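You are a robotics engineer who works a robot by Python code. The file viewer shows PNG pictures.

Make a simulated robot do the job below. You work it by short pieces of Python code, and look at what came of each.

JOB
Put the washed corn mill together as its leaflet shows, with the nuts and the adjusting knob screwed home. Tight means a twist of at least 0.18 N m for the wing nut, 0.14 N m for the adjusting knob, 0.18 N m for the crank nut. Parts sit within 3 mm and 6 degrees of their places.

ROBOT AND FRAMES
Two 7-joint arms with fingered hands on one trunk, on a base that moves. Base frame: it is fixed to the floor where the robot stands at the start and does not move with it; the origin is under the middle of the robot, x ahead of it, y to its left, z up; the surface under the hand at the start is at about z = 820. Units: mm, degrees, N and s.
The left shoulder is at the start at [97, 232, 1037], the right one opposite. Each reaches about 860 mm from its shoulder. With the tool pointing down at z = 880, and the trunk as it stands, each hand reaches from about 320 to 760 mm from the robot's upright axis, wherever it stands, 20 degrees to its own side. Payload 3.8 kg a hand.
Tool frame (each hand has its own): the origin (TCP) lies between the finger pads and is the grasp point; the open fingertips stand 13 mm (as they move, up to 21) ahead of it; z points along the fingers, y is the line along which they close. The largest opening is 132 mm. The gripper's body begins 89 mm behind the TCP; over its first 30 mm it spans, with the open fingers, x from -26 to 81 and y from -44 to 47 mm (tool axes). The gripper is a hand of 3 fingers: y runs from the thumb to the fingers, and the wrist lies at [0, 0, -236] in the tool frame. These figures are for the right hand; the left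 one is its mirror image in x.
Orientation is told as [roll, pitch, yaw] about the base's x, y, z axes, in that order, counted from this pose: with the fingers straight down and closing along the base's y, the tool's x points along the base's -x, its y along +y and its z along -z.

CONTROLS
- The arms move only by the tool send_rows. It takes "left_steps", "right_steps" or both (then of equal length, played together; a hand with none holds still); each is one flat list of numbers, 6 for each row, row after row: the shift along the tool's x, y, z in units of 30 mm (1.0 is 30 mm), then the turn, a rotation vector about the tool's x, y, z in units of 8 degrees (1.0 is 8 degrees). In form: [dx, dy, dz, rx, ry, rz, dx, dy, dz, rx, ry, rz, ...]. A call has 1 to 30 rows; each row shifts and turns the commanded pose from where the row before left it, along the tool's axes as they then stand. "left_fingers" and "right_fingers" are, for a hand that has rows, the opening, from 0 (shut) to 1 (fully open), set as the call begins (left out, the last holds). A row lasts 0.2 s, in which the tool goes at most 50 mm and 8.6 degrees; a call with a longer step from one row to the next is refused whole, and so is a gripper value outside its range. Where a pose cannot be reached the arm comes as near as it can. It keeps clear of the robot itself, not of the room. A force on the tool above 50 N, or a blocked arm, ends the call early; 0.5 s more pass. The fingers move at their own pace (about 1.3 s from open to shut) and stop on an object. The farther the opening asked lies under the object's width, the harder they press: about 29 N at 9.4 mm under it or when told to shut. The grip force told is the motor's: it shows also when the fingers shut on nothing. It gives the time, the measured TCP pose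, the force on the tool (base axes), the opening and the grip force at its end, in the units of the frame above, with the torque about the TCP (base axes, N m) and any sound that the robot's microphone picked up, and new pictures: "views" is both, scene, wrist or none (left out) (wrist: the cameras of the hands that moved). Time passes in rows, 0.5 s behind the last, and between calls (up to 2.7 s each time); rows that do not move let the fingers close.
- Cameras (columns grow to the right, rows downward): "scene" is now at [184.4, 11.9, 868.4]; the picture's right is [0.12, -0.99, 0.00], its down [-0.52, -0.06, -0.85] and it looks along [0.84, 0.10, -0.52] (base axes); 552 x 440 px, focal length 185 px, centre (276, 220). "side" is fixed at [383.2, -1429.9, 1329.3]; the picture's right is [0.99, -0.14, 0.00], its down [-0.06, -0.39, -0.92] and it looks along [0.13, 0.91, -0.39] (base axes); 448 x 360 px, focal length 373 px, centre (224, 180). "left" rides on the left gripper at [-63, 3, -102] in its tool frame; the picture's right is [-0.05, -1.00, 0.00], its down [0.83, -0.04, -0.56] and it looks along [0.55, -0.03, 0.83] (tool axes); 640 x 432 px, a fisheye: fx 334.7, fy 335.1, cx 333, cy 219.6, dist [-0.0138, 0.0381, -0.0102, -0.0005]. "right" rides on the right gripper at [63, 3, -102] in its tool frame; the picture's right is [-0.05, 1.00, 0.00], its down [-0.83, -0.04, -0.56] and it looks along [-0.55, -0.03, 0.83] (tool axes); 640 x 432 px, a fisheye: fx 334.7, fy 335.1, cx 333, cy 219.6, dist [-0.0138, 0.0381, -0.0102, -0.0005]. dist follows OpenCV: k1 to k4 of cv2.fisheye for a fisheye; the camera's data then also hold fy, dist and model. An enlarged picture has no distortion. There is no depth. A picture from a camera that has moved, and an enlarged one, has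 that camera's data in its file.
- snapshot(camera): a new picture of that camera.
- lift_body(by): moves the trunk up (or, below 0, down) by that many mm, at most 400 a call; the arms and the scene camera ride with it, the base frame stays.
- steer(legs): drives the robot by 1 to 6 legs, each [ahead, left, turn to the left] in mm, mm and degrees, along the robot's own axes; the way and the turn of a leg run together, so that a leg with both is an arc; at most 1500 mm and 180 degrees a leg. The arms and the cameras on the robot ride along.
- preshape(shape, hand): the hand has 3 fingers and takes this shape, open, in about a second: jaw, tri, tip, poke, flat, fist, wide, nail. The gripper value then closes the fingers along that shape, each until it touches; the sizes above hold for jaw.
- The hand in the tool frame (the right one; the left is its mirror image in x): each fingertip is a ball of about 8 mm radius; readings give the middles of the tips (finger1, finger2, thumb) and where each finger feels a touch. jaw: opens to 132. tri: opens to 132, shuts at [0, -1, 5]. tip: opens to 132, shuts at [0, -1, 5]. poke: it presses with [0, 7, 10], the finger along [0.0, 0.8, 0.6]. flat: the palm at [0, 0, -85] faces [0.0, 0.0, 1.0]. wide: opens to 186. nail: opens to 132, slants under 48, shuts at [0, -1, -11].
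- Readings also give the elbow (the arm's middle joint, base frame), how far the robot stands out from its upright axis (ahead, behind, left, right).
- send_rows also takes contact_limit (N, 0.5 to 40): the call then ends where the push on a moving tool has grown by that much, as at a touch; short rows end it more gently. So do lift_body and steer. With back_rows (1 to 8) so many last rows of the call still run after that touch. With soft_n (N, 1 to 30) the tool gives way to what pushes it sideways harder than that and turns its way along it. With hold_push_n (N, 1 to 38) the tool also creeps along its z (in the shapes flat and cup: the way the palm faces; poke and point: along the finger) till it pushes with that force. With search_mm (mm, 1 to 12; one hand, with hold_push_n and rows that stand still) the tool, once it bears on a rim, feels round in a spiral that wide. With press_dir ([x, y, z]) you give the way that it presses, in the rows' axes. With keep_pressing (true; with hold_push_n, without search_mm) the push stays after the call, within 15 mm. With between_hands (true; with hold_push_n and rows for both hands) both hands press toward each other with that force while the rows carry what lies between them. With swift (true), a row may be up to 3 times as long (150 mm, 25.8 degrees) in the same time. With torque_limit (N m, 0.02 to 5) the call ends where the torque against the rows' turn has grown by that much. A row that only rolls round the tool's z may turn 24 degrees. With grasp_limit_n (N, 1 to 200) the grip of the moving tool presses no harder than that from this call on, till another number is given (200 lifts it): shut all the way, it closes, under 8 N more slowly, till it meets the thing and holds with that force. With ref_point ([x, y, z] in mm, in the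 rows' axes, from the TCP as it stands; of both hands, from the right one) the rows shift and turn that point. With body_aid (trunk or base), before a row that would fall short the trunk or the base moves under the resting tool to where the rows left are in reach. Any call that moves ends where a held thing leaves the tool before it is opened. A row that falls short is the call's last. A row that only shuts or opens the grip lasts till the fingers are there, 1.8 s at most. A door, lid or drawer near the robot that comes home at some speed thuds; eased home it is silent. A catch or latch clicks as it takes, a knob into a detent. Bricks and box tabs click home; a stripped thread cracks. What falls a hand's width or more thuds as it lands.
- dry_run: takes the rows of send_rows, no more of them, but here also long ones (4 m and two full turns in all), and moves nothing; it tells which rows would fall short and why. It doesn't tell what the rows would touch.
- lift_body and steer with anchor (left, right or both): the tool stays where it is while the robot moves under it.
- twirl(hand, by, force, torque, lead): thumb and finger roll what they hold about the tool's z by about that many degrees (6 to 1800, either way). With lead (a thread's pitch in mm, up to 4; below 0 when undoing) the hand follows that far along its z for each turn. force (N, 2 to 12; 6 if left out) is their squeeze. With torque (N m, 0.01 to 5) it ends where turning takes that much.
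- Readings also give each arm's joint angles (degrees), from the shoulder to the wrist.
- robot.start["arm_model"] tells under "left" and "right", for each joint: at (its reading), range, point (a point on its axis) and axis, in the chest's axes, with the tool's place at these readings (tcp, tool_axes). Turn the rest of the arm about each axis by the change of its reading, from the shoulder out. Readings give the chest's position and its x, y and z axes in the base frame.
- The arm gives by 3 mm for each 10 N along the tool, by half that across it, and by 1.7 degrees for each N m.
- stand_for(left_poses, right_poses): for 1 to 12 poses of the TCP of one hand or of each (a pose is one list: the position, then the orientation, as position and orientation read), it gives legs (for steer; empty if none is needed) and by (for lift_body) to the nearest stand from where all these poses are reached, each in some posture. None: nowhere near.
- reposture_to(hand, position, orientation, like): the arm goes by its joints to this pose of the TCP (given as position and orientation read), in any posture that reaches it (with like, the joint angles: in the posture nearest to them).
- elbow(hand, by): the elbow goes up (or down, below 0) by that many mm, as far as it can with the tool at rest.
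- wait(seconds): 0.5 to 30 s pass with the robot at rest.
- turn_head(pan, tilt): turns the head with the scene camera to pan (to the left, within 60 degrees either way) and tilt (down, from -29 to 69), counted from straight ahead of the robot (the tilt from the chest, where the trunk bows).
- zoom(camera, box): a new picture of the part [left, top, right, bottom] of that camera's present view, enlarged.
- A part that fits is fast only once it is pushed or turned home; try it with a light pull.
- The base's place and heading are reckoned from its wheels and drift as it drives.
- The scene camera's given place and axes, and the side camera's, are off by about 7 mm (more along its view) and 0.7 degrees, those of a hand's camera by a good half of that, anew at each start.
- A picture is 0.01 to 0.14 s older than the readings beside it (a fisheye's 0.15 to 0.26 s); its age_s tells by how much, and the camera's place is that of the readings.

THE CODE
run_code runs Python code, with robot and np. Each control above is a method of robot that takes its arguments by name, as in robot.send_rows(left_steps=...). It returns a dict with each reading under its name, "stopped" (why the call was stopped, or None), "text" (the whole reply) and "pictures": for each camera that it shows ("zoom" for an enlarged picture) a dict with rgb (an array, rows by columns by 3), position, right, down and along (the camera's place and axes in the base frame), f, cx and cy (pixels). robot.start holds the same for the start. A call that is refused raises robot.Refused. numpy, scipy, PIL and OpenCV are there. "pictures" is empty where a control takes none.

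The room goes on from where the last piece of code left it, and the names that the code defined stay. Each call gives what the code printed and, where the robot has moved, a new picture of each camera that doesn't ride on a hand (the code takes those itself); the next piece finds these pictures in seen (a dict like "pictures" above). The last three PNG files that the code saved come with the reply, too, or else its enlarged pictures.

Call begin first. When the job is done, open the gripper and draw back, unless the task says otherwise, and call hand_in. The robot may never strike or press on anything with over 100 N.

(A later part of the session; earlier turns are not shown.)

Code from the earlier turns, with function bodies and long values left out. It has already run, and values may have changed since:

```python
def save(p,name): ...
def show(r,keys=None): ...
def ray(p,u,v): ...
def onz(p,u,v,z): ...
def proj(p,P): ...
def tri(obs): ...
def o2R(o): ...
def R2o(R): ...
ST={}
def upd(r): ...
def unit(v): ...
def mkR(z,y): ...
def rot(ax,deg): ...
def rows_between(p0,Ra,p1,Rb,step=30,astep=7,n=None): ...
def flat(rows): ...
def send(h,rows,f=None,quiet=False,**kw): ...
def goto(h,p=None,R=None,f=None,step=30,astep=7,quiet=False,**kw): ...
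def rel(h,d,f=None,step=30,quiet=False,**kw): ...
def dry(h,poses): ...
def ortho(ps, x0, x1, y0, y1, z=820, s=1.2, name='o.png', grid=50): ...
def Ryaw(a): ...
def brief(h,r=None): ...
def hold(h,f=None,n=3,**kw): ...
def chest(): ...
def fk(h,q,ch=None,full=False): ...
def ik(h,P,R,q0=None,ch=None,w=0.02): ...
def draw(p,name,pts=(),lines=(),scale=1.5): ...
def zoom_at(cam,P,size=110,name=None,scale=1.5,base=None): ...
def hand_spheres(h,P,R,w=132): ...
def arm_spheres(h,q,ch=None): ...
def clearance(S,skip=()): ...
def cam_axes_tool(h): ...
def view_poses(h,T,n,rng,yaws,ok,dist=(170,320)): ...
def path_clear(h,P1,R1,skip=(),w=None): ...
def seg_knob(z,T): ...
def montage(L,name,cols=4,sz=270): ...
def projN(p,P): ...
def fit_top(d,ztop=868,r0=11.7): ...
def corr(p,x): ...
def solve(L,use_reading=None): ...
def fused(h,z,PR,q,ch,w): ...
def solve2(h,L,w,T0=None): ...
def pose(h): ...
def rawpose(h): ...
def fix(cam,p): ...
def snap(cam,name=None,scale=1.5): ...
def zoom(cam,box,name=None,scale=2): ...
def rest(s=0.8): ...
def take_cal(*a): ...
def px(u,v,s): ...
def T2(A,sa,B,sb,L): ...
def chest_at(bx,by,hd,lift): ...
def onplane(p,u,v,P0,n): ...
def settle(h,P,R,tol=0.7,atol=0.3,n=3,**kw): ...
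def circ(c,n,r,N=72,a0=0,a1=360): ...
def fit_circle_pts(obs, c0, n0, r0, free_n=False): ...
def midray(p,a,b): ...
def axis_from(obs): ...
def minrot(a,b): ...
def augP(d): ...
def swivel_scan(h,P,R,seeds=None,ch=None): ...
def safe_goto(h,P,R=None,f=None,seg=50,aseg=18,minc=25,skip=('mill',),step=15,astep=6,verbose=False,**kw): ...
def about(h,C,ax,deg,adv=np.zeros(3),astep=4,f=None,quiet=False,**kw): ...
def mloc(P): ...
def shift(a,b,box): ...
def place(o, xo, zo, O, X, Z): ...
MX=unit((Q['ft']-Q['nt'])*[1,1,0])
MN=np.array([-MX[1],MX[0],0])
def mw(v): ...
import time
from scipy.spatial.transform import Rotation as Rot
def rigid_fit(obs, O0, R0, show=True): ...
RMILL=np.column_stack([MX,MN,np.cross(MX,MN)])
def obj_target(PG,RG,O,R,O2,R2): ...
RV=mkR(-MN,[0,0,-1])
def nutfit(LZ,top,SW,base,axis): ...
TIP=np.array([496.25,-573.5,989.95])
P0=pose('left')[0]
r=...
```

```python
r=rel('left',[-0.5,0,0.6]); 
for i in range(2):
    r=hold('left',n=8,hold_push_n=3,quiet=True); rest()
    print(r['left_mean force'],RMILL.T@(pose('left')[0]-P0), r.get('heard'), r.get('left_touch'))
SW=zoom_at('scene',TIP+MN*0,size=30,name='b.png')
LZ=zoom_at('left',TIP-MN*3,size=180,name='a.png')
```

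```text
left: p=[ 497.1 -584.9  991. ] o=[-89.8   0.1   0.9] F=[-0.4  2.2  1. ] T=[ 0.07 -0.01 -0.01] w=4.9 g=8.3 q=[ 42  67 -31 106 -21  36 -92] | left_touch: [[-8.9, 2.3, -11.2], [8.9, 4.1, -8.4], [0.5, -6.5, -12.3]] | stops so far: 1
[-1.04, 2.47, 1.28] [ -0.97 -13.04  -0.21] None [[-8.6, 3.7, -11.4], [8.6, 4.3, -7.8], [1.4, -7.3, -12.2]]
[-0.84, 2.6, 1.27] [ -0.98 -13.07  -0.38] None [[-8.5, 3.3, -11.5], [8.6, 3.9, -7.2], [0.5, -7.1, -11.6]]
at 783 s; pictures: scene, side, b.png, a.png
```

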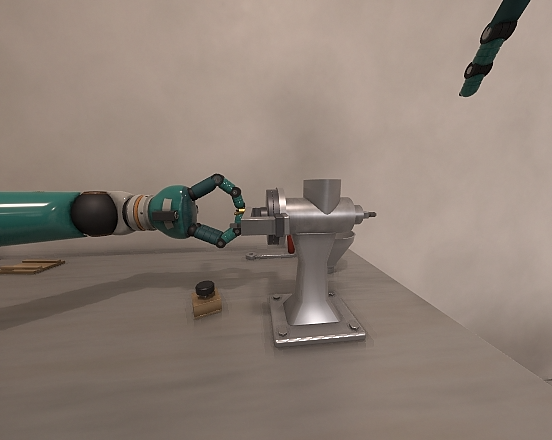

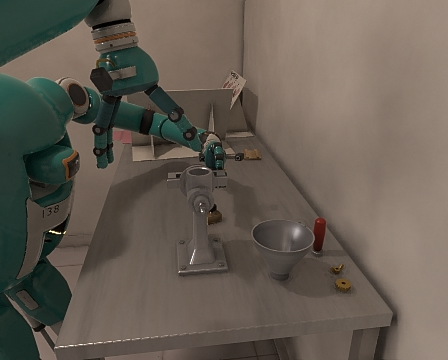

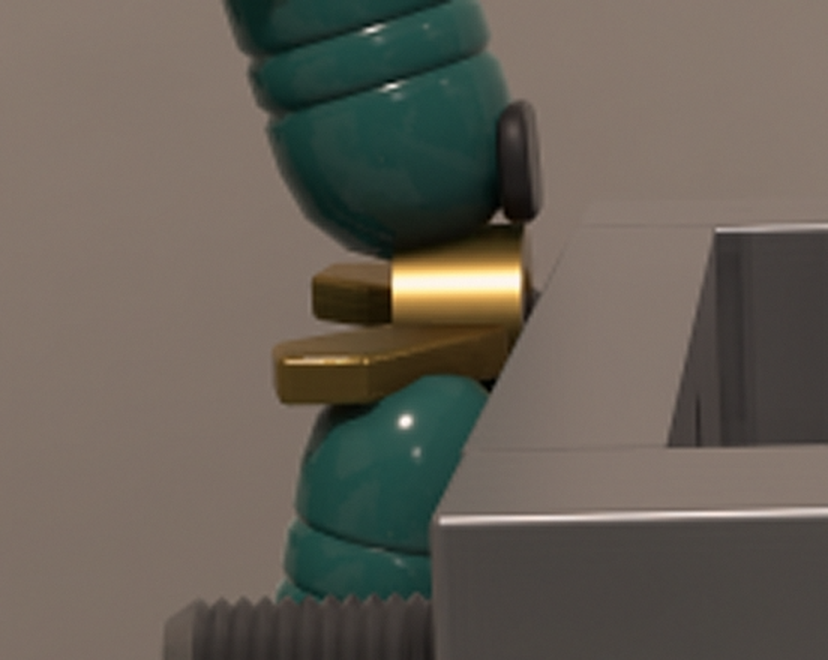

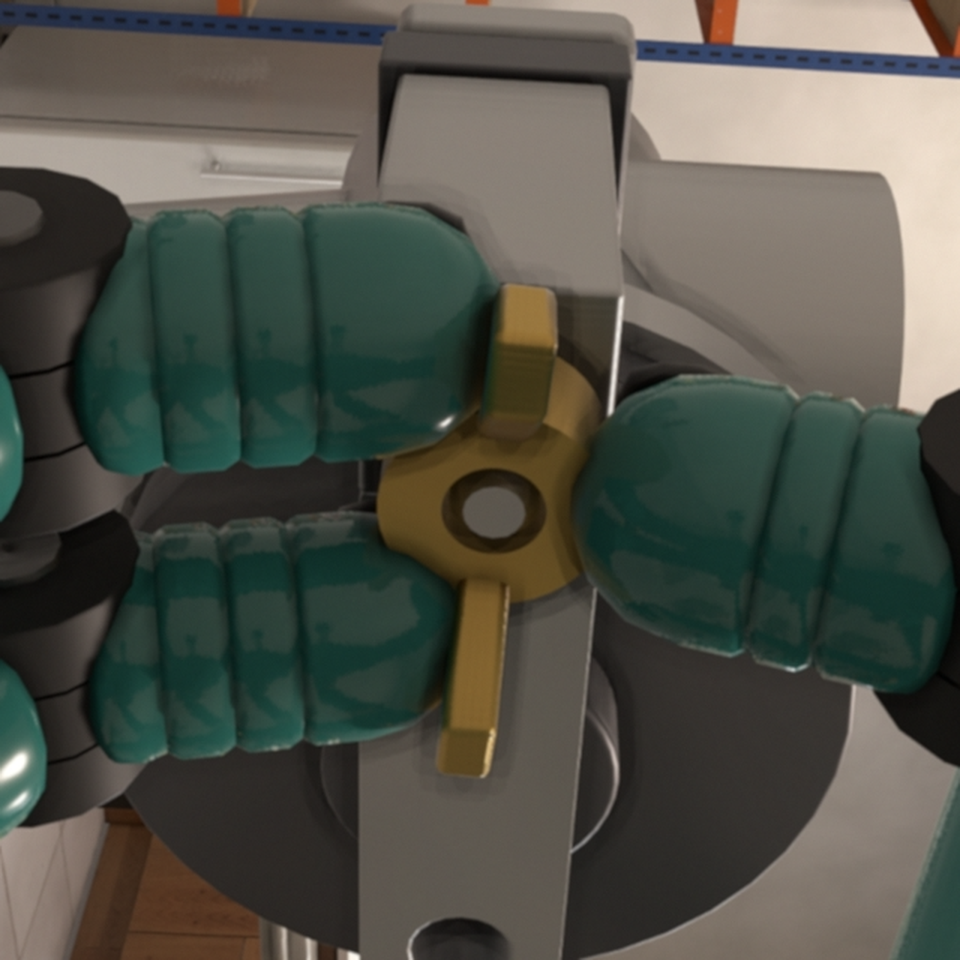

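```python
def roll(h,deg,ref,adv=0.0,astep=8,f=None,quiet=False,**kw):
    n=int(np.ceil(abs(deg)/astep)); assert n<=30
    rows=[0,0,adv/n/30,0,0,deg/n/8]*n
    a={h+'_steps':rows,'ref_point':[float(x) for x in ref]}
    if f is not None: a[h+'_fingers']=f
    r=robot.send_rows(**a,**kw); upd(r)
    if not quiet: brief(h,r)
    if r.get('heard'): print('HEARD',r['heard'])
    return r
def nstat(h='left',A=None):
    P,R=pose(h); ang=np.degrees(np.arctan2((RV.T@R)[1,0],(RV.T@R)[0,0]))
    print('roll %.1f'%ang,'tcp-axis (X,n,z)',(RMILL.T@(P-A)).round(2),'F tool',(R.T@np.array(ST[h+'_mean force'])).round(2),'Tz %.3f'%(R[:,2]@np.array(ST[h+'_ft_torque'])))
    return ang
AX=np.array([496.0,-573.6,989.9])
nstat(A=AX)
r=roll('left',75,[1.2,1.3,0],hold_push_n=2.5,torque_limit=0.15); rest(); nstat(A=AX)
SW=zoom_at('scene',TIP+MN*0,size=30,name='b.png')
LZ=zoom_at('left',TIP-MN*3,size=180,name='a.png')
```

```text
roll -0.1 tcp-axis (X,n,z) [  1.04 -11.53   1.03] F tool [ 0.8  -1.62 -2.36] Tz -0.039
left: p=[ 495.4 -585.6  989.1] o=[-89.9 -75.    1.2] F=[-0.5  1.9 -0.3] T=[0.01 0.03 0.03] w=5.9 g=7.7 q=[  34   54  -14  106  -46   44 -148] | left_touch: [[-11.1, 4.2, -10.7], [8.0, 3.6, -10.7], [-0.1, -5.5, -13.6]] | stops so far: 1
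roll 74.8 tcp-axis (X,n,z) [ -0.93 -12.53   0.51] F tool [ 0.35 -0.29 -2.23] Tz -0.029
at 787 s; pictures: scene, side, b.png, a.png
```

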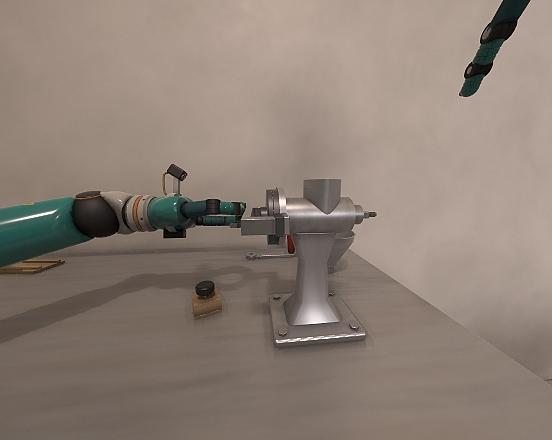

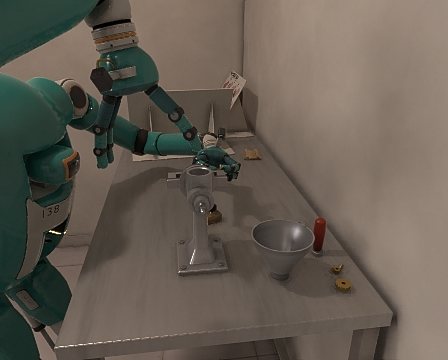

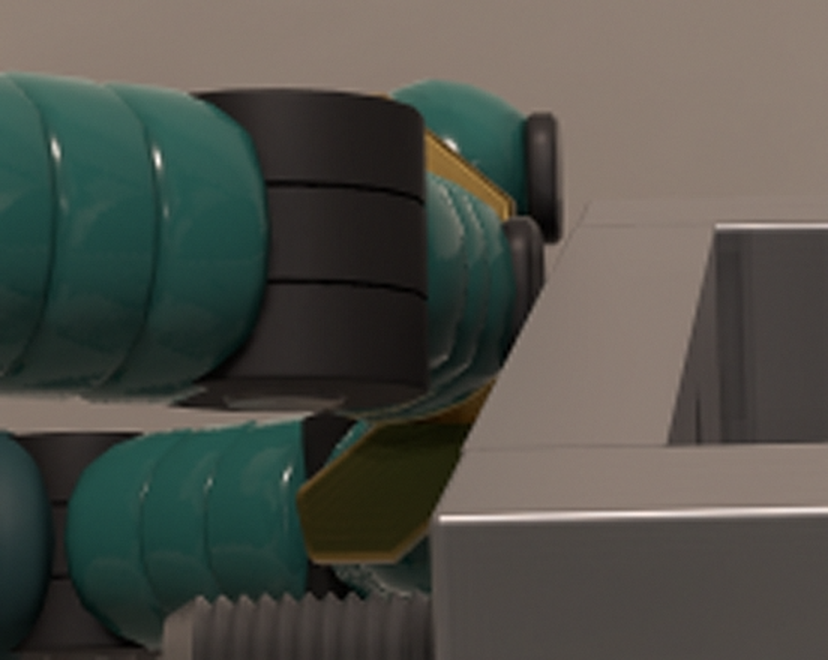

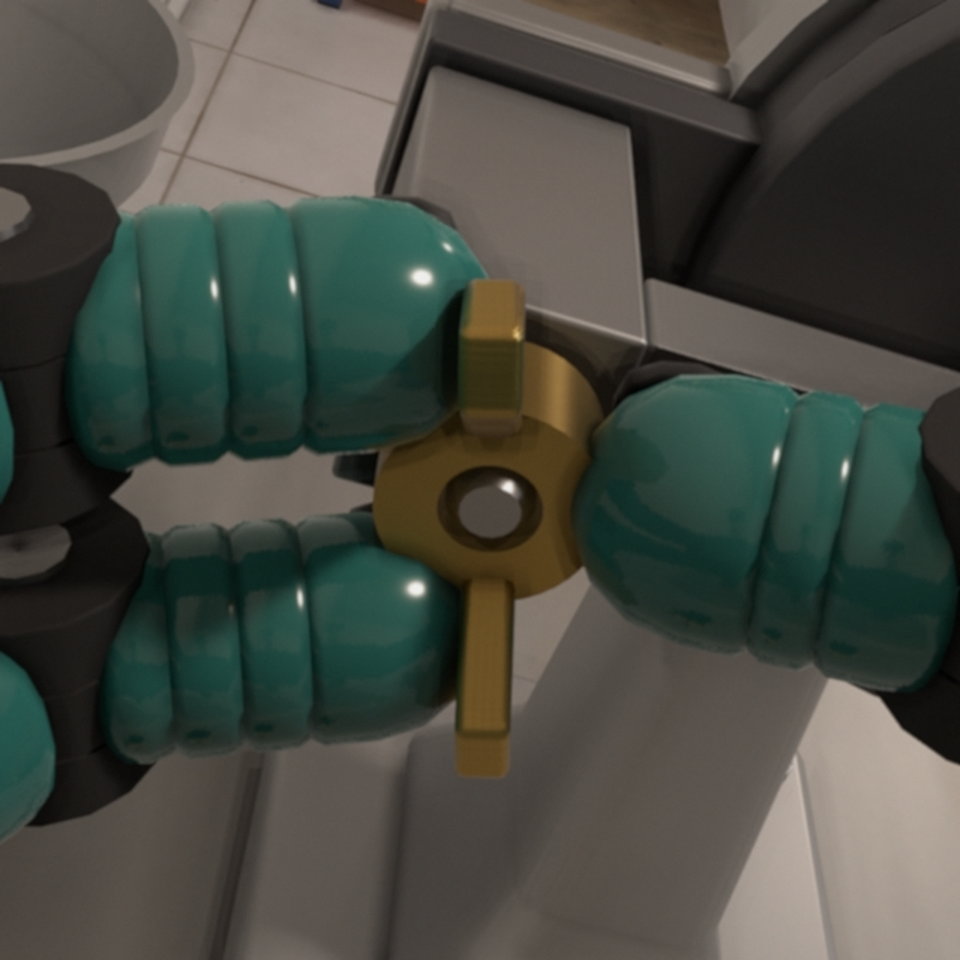

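```python
REF=[1.2,1.3,0]
def cycle(h='left',A=None,fo=0.32,gl=10,tl=0.12,push=2.0,back=180,fwd=180):
    hold(h,f=fo,n=4,quiet=True)
    r=roll(h,-back,REF,quiet=True,contact_limit=6)
    if r['stopped']: print('back stopped',r['stopped']); return r
    r=hold(h,f=0.0,n=7,grasp_limit_n=gl,quiet=True); rest(0.5); print(' grip w',r[h+'_gripper_width'],r.get(h+'_touch')); nstat(h,A)
    kw=dict(torque_limit=tl)
    if push: kw['hold_push_n']=push
    r=roll(h,fwd,REF,quiet=True,**kw); st=r['stopped']; rest(0.5); nstat(h,A)
    if st: print('  STOP',st)
    return r
t0=time.time()
r=cycle(A=AX)
LZ=zoom_at('left',TIP-MN*3,size=180,name='a.png')
print(time.time()-t0)
```

```text
grip w 4.6 [[-11.2, 1.9, -10.7], [7.1, 6.7, -11.4], [1.9, -5.9, -13.2]]
roll -104.8 tcp-axis (X,n,z) [  1.81 -13.53  -1.36] F tool [1.05 2.25 1.65] Tz -0.010
roll 75.5 tcp-axis (X,n,z) [ -0.14 -14.85   2.49] F tool [-3.13 -0.2  -2.46] Tz -0.039
21.321123361587524
at 803 s; pictures: scene, side, a.png
```

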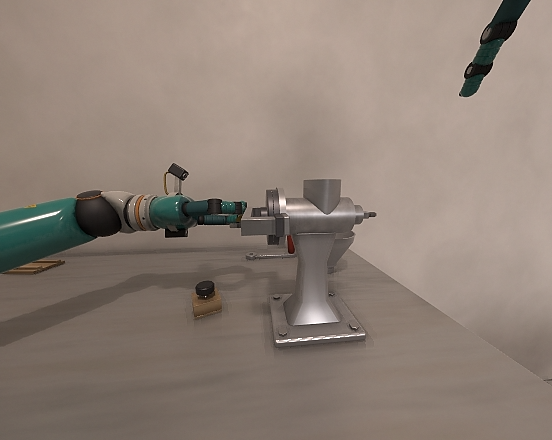

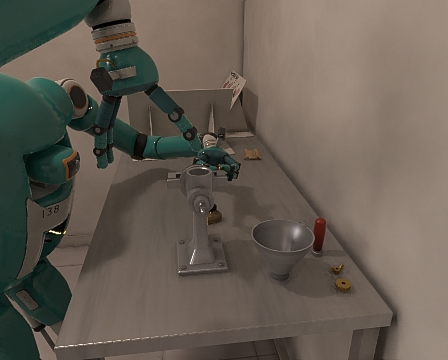

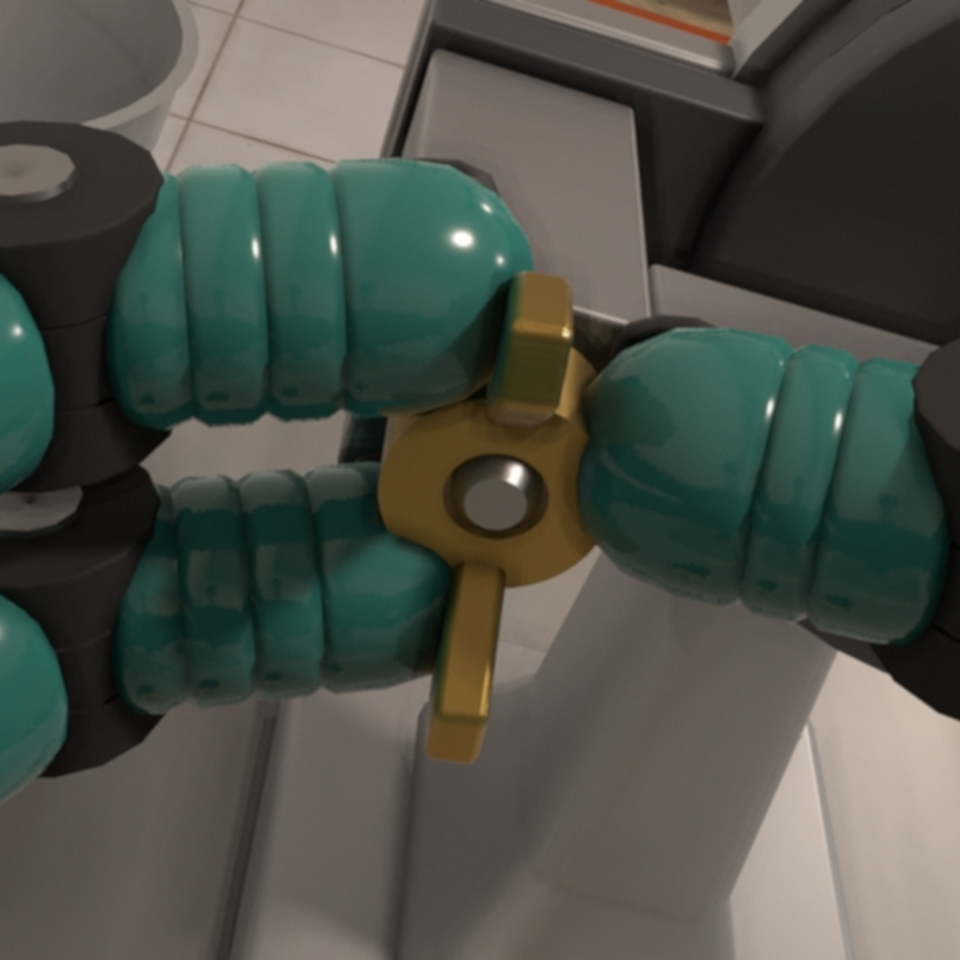

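```python
def sp(A,th,d,Rb=None,ref=None):
    Rb=RV if Rb is None else Rb; ref=REF if ref is None else ref
    R=Rb@rot([0,0,1],th); return A-Rb[:,2]*d-R@np.array(ref), R
def cur_roll(h,Rb):
    R=pose(h)[1]; M=Rb.T@R; return np.degrees(np.arctan2(M[1,0],M[0,0]))
def sroll(h,A,th0,th1,d1,Rb=None,ref=None,astep=8,f=None,**kw):
    # absolute roll about the screw axis from the measured pose
    Rb=RV if Rb is None else Rb; ref=REF if ref is None else ref
    P,R=pose(h); c=cur_roll(h,Rb); c=th0+((c-th0+180)%360-180)
    n=max(1,int(np.ceil(abs(th1-c)/astep))); assert n<=30
    Pc,Rc=sp(A,c,0,Rb,ref); d0=float((Pc-P)@Rb[:,2]); err=P-sp(A,c,d0,Rb,ref)[0]
    rows=[];p0,R0=P,R
    for i in range(1,n+1):
        t=i/n; p1,R1=sp(A,c+(th1-c)*t,d0+(d1-d0)*t,Rb,ref); p1=p1+err*max(0,1-3*t)
        rows+=list(R0.T@(p1-p0)/30)+list(np.degrees(Rot.from_matrix(R0.T@R1).as_rotvec())/8); p0,R0=p1,R1
    a={h+'_steps':[float(x) for x in rows]}
    if f is not None: a[h+'_fingers']=f
    r=robot.send_rows(**a,**kw); upd(r)
    if r.get('heard'): print('HEARD',r['heard'])
    return r
hold('left',f=0.32,n=4,quiet=True)
r=sroll('left',AX,75,0,-11.5,astep=7.5); rest(); nstat(A=AX)
SW=zoom_at('scene',TIP+MN*0,size=30,name='b.png')
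LZ=zoom_at('left',TIP-MN*3,size=180,name='a.png')
```

```text
roll -0.1 tcp-axis (X,n,z) [  3.27 -14.68   1.21] F tool [ 0.09  0.   -0.03] Tz 0.011
at 808 s; pictures: scene, side, b.png, a.png
```

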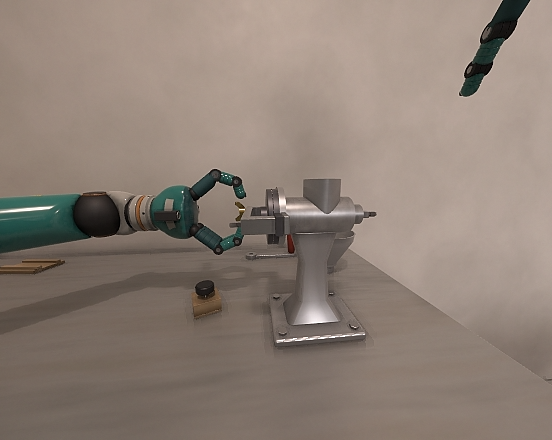

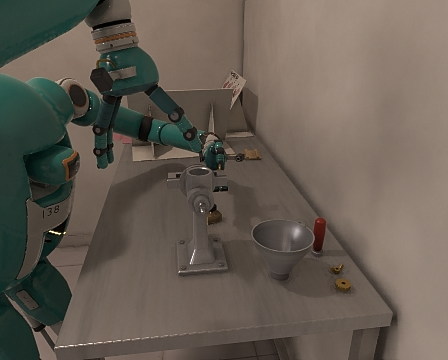

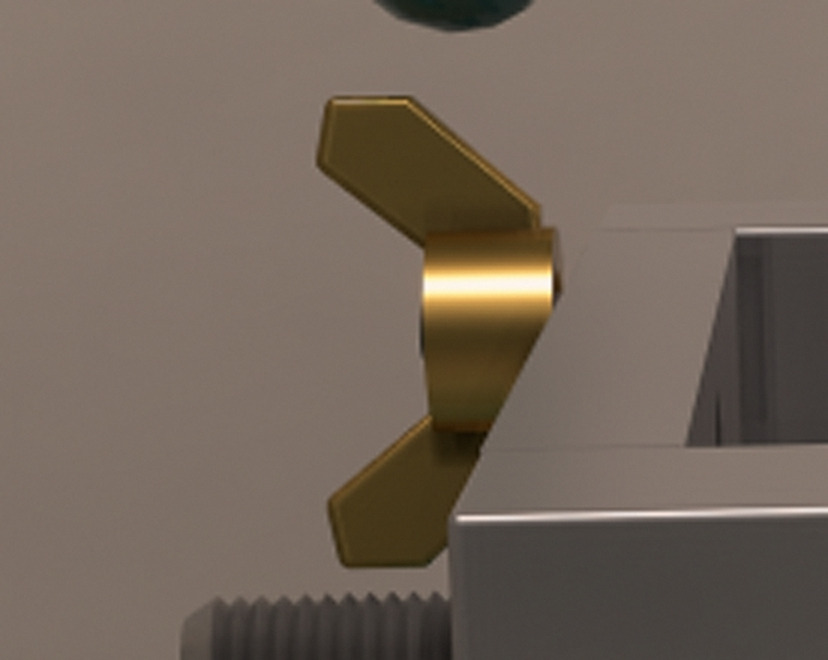

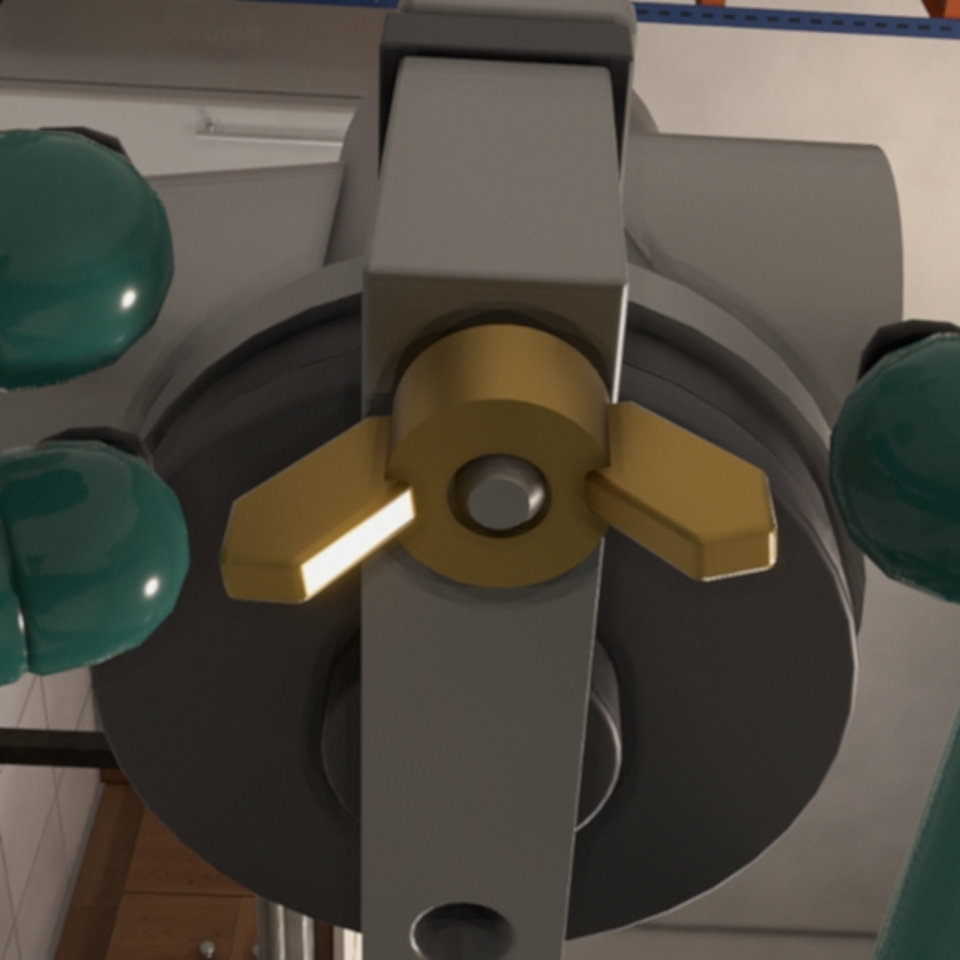

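```python
def cycle2(h,A,th_now,th0,th1,d,adv=0.0,Rb=None,ref=None,fo=0.32,gl=10,tl=0.12,astep=8,**kw):
    Rb=RV if Rb is None else Rb
    hold(h,f=fo,n=4,quiet=True); rest(0.5)
    r=sroll(h,A,th_now,th0,d,Rb,ref,contact_limit=6)
    if r['stopped']: print('back stopped',r['stopped']); return r,None
    rest(0.5)
    P,R=sp(A,th0,d,Rb,ref); settle(h,P,R,tol=0.6,atol=0.8,n=2)
    r=hold(h,f=0.0,n=7,grasp_limit_n=gl,quiet=True); rest(0.5); print(' grip w',r[h+'_gripper_width'],r.get(h+'_touch')); nstat(h,A)
    r=sroll(h,A,th0,th1,d-adv,Rb,ref,astep=astep,torque_limit=tl,**kw); st=r['stopped']; rest(0.5); nstat(h,A)
    c=cur_roll(h,Rb); c=th1+((c-th1+270)%360-270)
    if st: print('  STOP',st)
    return r,c
r,c=cycle2('left',AX,0,-100,80,-12.3,adv=0.6)
r,c=cycle2('left',AX,c,-100,80,-12.8,adv=0.5)
LZ=zoom_at('left',TIP-MN*3,size=180,name='a.png')
```

```text
err [-0.55  0.27 -0.14] [-0.19  0.11 -0.3 ]
 grip w 4.6 [[-10.5, 1.7, -10.7], [9.2, 3.8, -11.4], [0.8, -7.2, -11.6]]
roll -100.1 tcp-axis (X,n,z) [  0.26 -12.41  -1.39] F tool [-0.28  1.65  0.92] Tz -0.041
roll 80.1 tcp-axis (X,n,z) [  0.51 -11.88   1.62] F tool [3.74 2.86 0.39] Tz -0.040
err [-1.26  0.37 -0.88] [-0.01  0.06  0.09]
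 grip w 4.3 [[-9.2, 1.0, -10.1], [7.4, 5.1, -5.8], [1.8, -7.2, -11.3]]
roll -100.0 tcp-axis (X,n,z) [ -0.24 -11.98  -2.14] F tool [ 1.26  1.72 -0.18] Tz -0.031
roll 79.9 tcp-axis (X,n,z) [ -0.69 -12.97   2.03] F tool [ 4.76 -0.21 -2.24] Tz -0.030
at 843 s; pictures: scene, side, a.png
```

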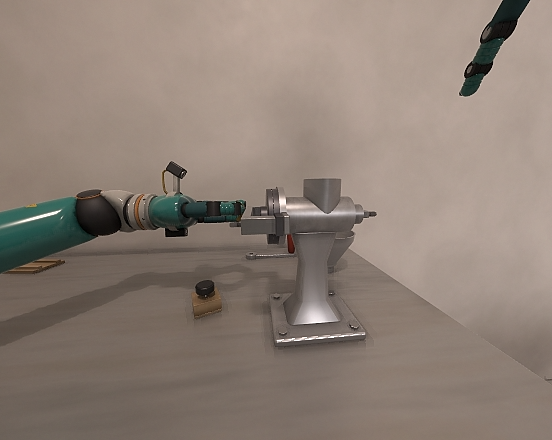

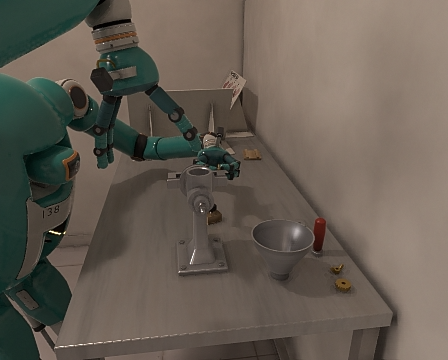

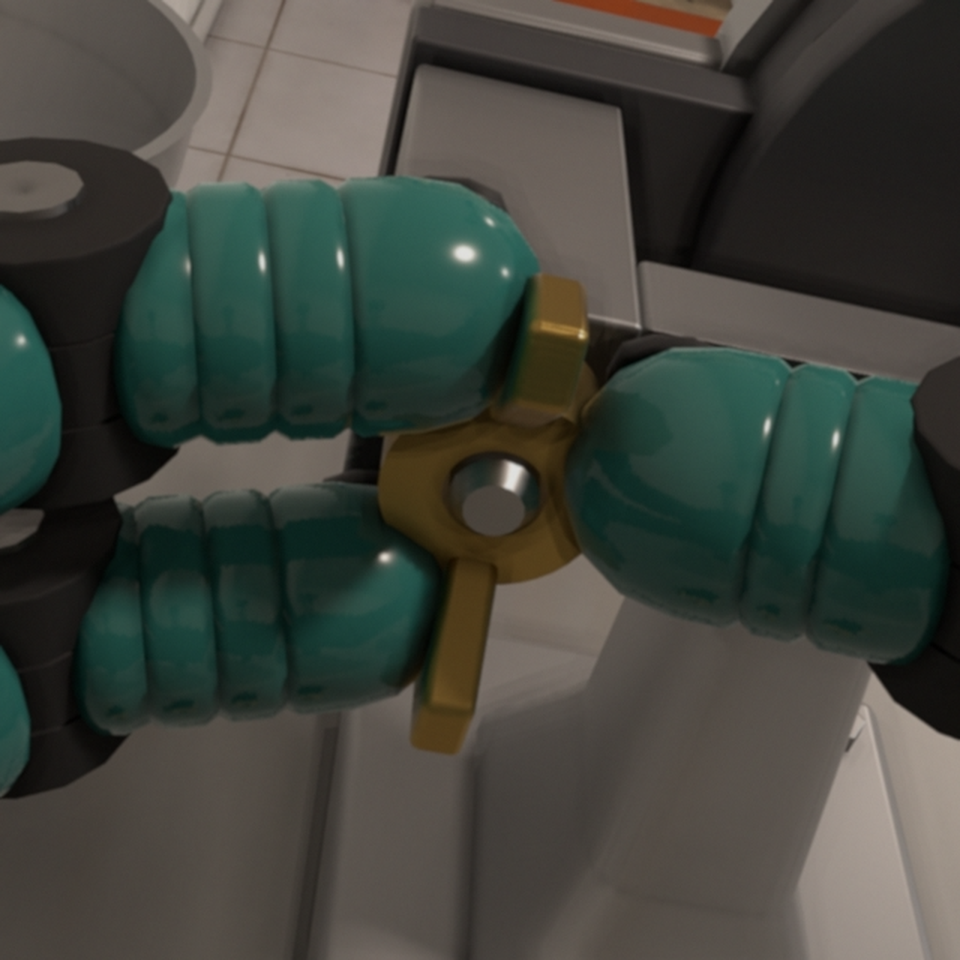

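```python
for i in range(3):
    r,c=cycle2('left',AX,c,-95,85,-13.0,adv=0.2,gl=14,astep=7)
    if r['stopped'] or c is None: break
print(c)
LZ=zoom_at('left',TIP-MN*3,size=180,name='a.png')
```

```text
back stopped stopped in row 18 (left hand): the force on the tool changed by as much as was asked; the commanded pose now lies on the row's line, as far along as the tool got
None
at 849 s; pictures: scene, side, a.png
```

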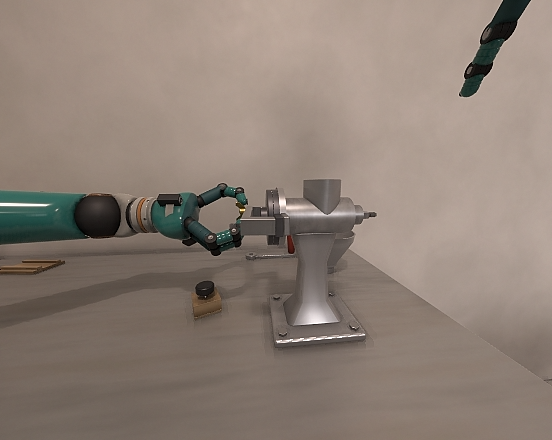

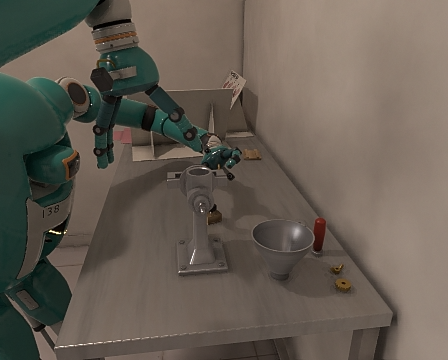

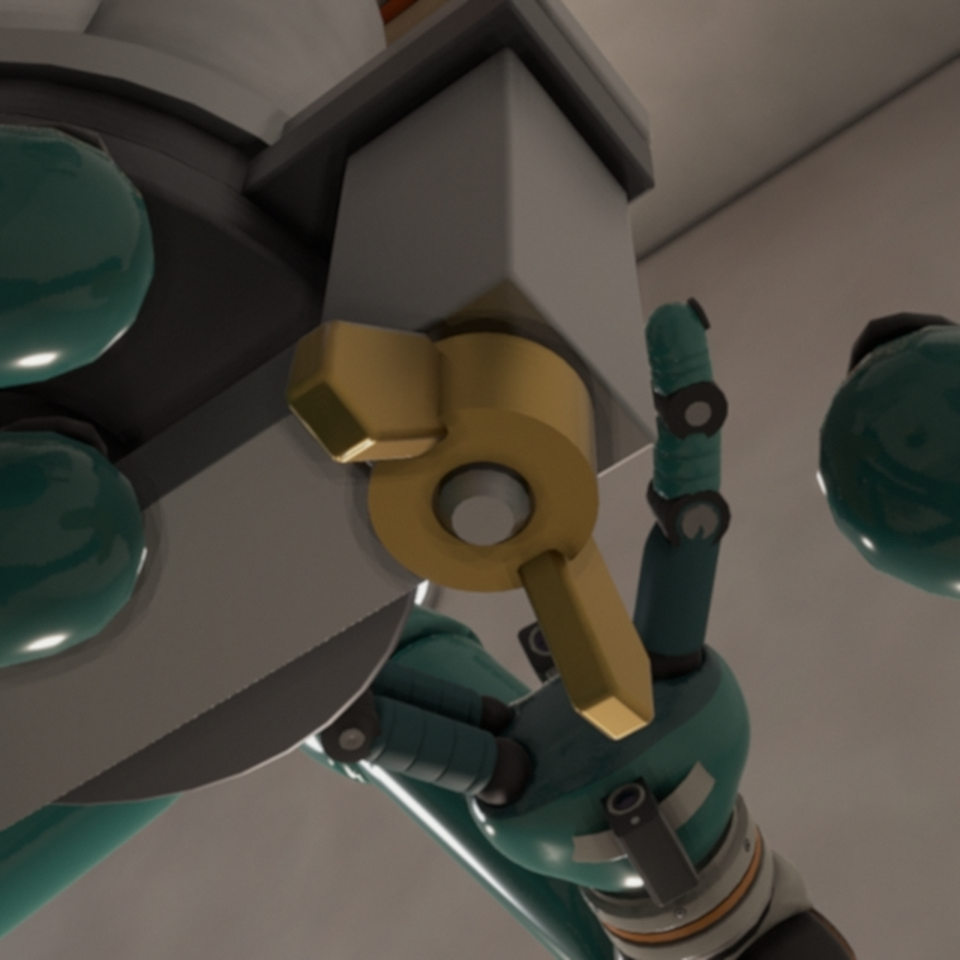

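```python
nstat(A=AX); print(ST['left_fingertips'], ST.get('left_touch'))
def cycle2(h,A,th_now,th0,th1,d,adv=0.0,Rb=None,ref=None,fo=0.32,gl=10,tl=0.12,astep=8,out=6,**kw):
    Rb=RV if Rb is None else Rb
    hold(h,f=fo,n=4,quiet=True); rel(h,-Rb[:,2]*out,step=3,quiet=True); rest(0.5)
    r=sroll(h,A,th_now,th0,d+out,Rb,ref,contact_limit=6)
    if r['stopped']: print('back stopped',r['stopped']); return r,None
    rest(0.5)
    P,R=sp(A,th0,d,Rb,ref)
    hold(h,f=fo*0.7,n=2,quiet=True)
    goto(h,P,R,step=2,contact_limit=5,quiet=True); rest(0.5); settle(h,P,R,tol=0.6,atol=0.8,n=2)
    r=hold(h,f=0.0,n=6,grasp_limit_n=gl,quiet=True); rest(0.5); print(' grip w',r[h+'_gripper_width'],r.get(h+'_touch')); nstat(h,A)
    r=sroll(h,A,th0,th1,d-adv,Rb,ref,astep=astep,torque_limit=tl,**kw); st=r['stopped']; rest(0.5); nstat(h,A)
    c=cur_roll(h,Rb); c=th1+((c-th1+270)%360-270)
    if st: print('  STOP',st)
    return r,c
r,c=cycle2('left',AX,-55,-92,85,-12.5,adv=0.2,gl=14,astep=7)
LZ=zoom_at('left',TIP-MN*3,size=180,name='a.png')
```

```text
roll -49.7 tcp-axis (X,n,z) [  2.36 -14.19  -2.35] F tool [ 0.21 -0.04 -0.17] Tz 0.110
[[-11.4, 29.1, -11.1], [11.6, 31.0, -10.5], [-0.1, -31.0, -12.6]] [None, [16.3, 27.3, -2.2], None]
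err [ 0.14 -0.21 -0.54] [-0.27  0.48 -0.06]
 grip w 4.2 [[-9.9, 3.0, -11.6], [8.2, 4.9, -6.7], [1.2, -7.6, -12.2]]
roll -92.5 tcp-axis (X,n,z) [  1.04 -13.19  -1.46] F tool [0.96 1.2  0.76] Tz -0.021
roll 85.3 tcp-axis (X,n,z) [ -0.17 -12.79   0.92] F tool [-3.03 -0.11  2.08] Tz -0.029
at 866 s; pictures: scene, side, a.png
```

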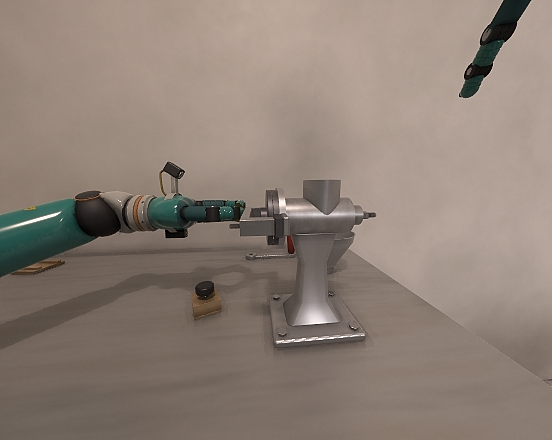

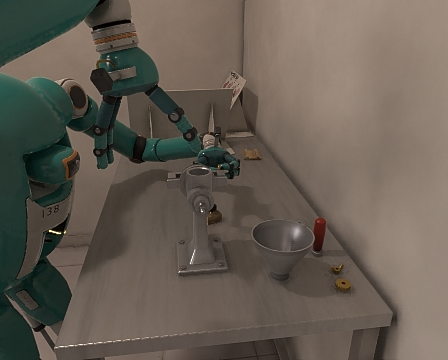

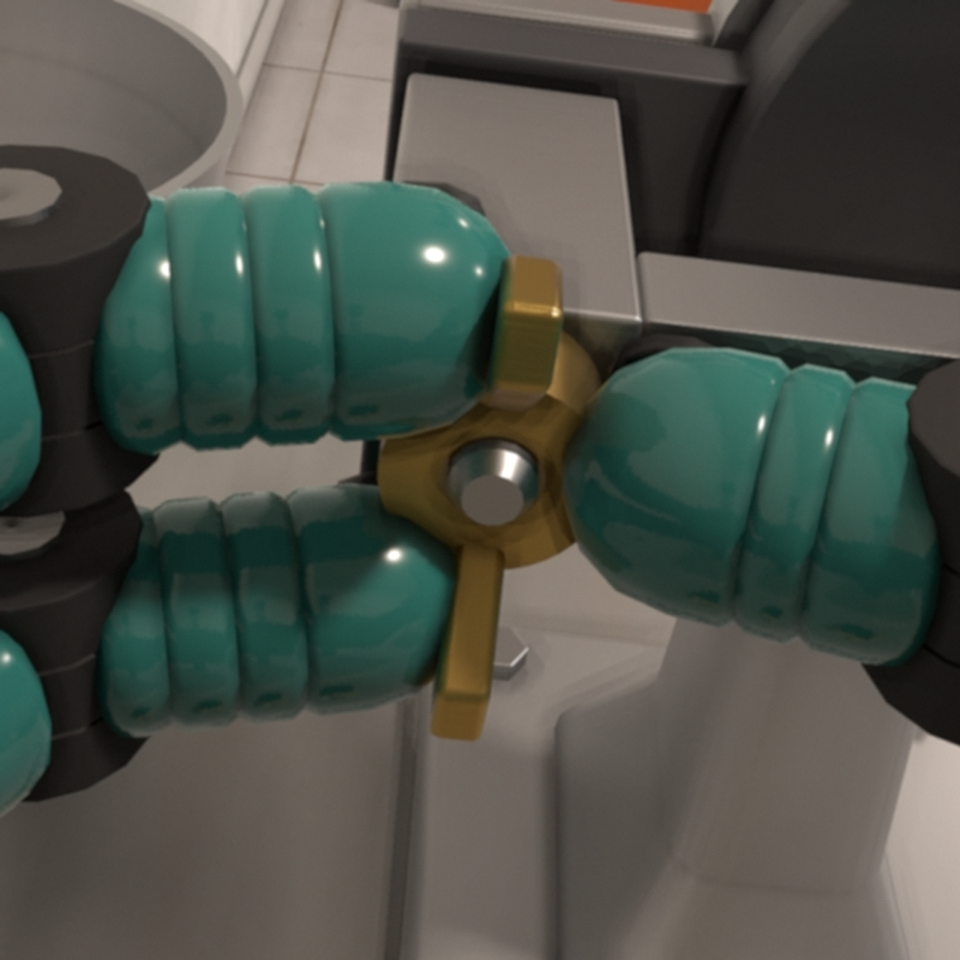

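```python
for i in range(3):
    r,c=cycle2('left',AX,c,-92,85,-12.5,adv=0.2,gl=14,astep=7)
    if r['stopped'] or c is None: break
print(c)
LZ=zoom_at('left',TIP-MN*3,size=180,name='a.png')
```

```text
err [-0.6   0.18 -0.4 ] [ 0.11  0.08 -0.39]
 grip w 3.9 [[-9.5, -0.2, -9.5], [7.0, 5.1, -5.4], [2.2, -7.8, -8.5]]
roll -92.1 tcp-axis (X,n,z) [  0.7  -12.21  -0.8 ] F tool [ 2.45  0.17 -0.74] Tz -0.060
roll 85.2 tcp-axis (X,n,z) [  0.08 -11.9    1.56] F tool [-5.9   0.23 -0.06] Tz 0.002
err [-0.34  0.76  0.12] [ 0.25  0.07 -0.09]
 grip w 4.5 [[-9.6, 2.7, -9.8], [9.8, 3.8, -8.0], [0.8, -5.6, -7.7]]
roll -92.1 tcp-axis (X,n,z) [  1.15 -11.4   -1.48] F tool [-0.06  0.23 -0.12] Tz -0.010
roll 85.4 tcp-axis (X,n,z) [ -1.12 -12.32   0.64] F tool [ 3.09 -1.   -3.47] Tz -0.050
err [-0.22  0.48 -0.1 ] [-0.09 -0.04 -0.05]
 grip w 2.9 [[-10.6, 3.0, -10.7], [8.5, 3.1, -9.5], [1.6, -5.8, -9.9]]
roll -92.0 tcp-axis (X,n,z) [  0.52 -12.27  -0.98] F tool [ 0.41  2.03 -0.3 ] Tz -0.039
roll 85.2 tcp-axis (X,n,z) [ -0.81 -13.53   1.58] F tool [ 0.22 -0.53 -0.12] Tz -0.030
85.160607943365
at 932 s; pictures: scene, side, a.png
```

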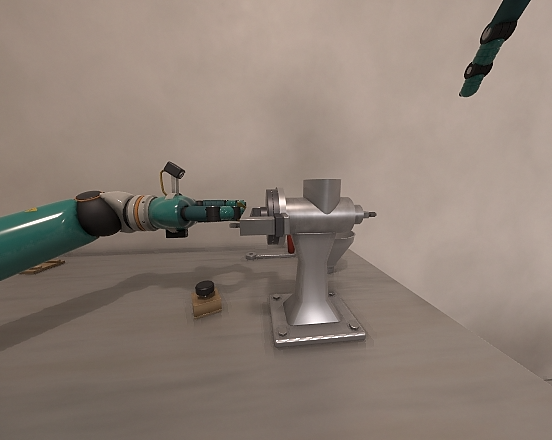

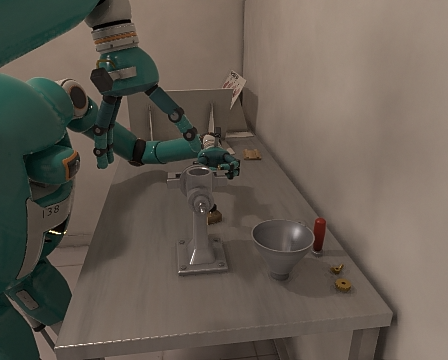

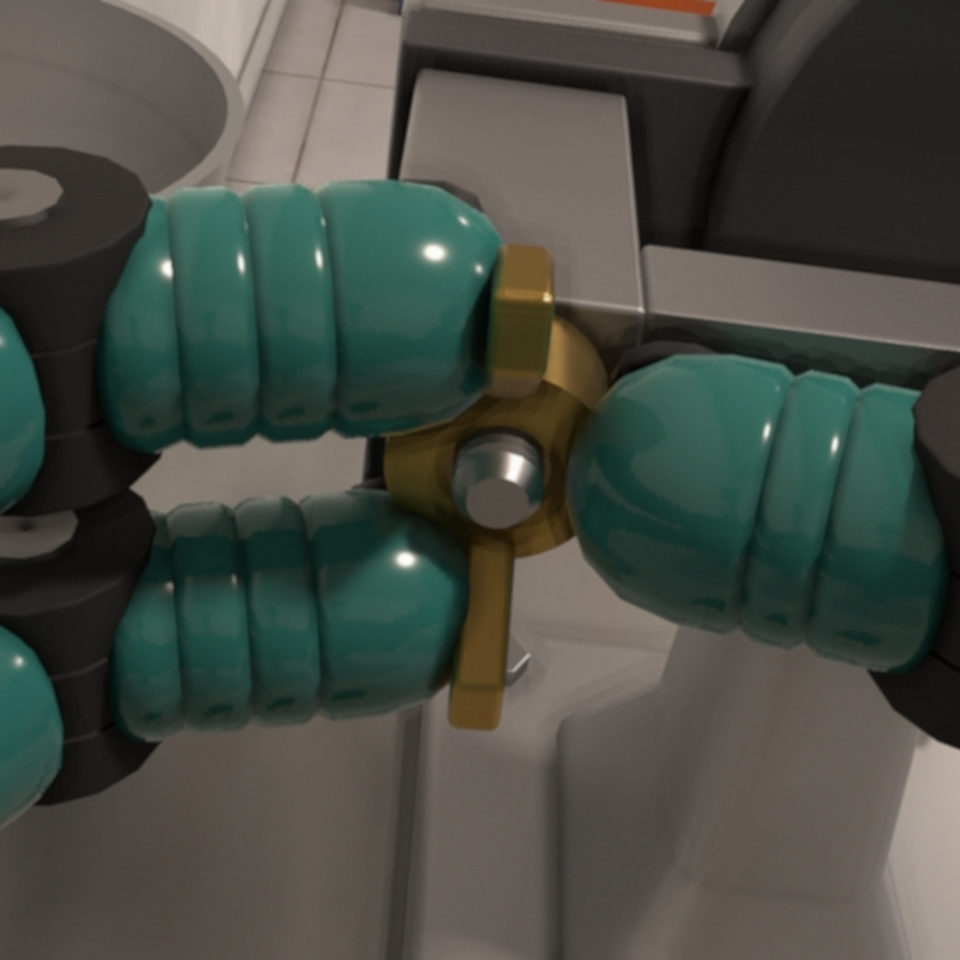

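```python
hold('left',f=0.32,n=4,quiet=True); rel('left',MN*8,step=3,quiet=True); rest(0.5)
r=sroll('left',AX,85,0,-4.5); rest(); nstat(A=AX)
SW=zoom_at('scene',TIP-MN*5,size=30,name='b.png')
LZ=zoom_at('left',TIP-MN*8,size=150,name='a.png')
```

```text
roll -0.2 tcp-axis (X,n,z) [ 1.28 -4.78  1.17] F tool [-0.23 -0.08 -0.08] Tz -0.000
at 939 s; pictures: scene, side, b.png, a.png
```

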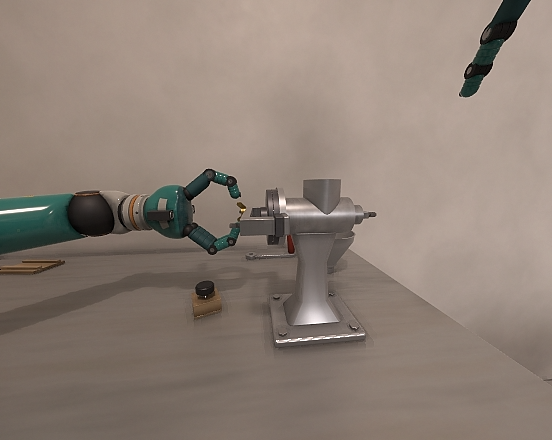

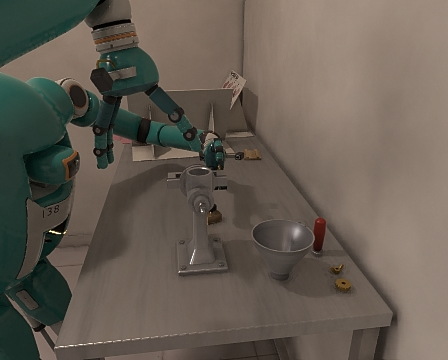

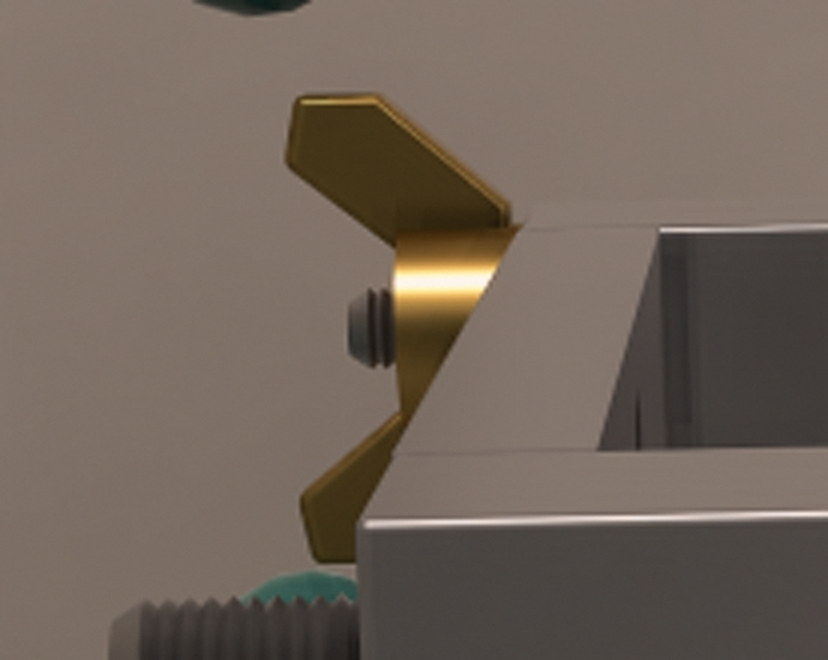

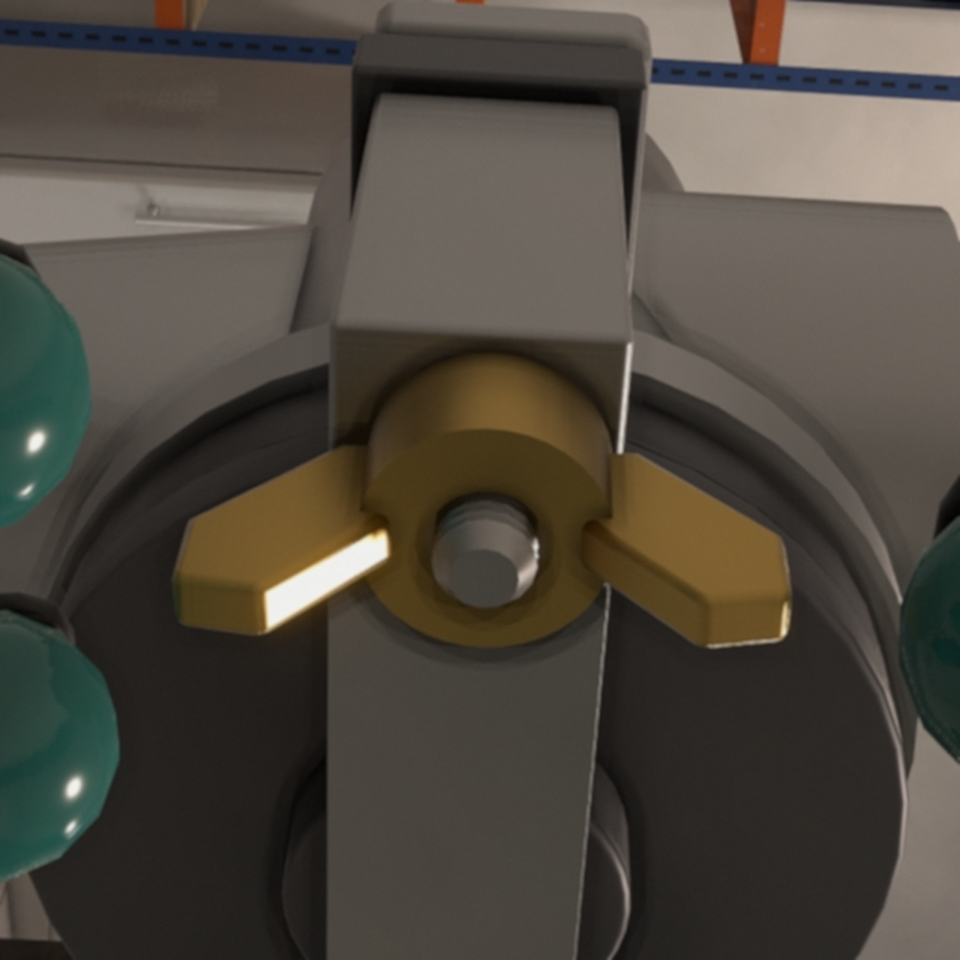

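```python
def tq(h='left',n=6):
    v=[]
    for i in range(n):
        r=robot.wait(seconds=0.5); upd(r); v.append(pose(h)[1][:,2]@np.array(r[h+'_ft_torque']))
    return np.mean(v).round(3),np.std(v).round(3)
print('zero',tq())
r,c=cycle2('left',AX,0,-92,55,-12.5,adv=0.0,gl=25,astep=5,out=0,tl=0.12)
print(c,tq())
LZ=zoom_at('left',TIP-MN*3,size=180,name='a.png')
```

```text
zero (np.float64(-0.002), np.float64(0.022))
err [0.12 0.34 0.12] [-0.01  0.22 -0.22]
 grip w 3.1 [[-9.1, 2.2, -7.0], [7.6, 5.6, -4.7], [1.3, -6.4, -5.6]]
roll -92.2 tcp-axis (X,n,z) [  0.89 -11.72  -0.08] F tool [ 2.92  1.17 -1.25] Tz -0.020
roll 55.1 tcp-axis (X,n,z) [ -0.48 -11.86   1.86] F tool [-3.63 -2.99 -0.68] Tz -0.071
55.05282676312112 (np.float64(-0.06), np.float64(0.011))
at 963 s; pictures: scene, side, a.png
```

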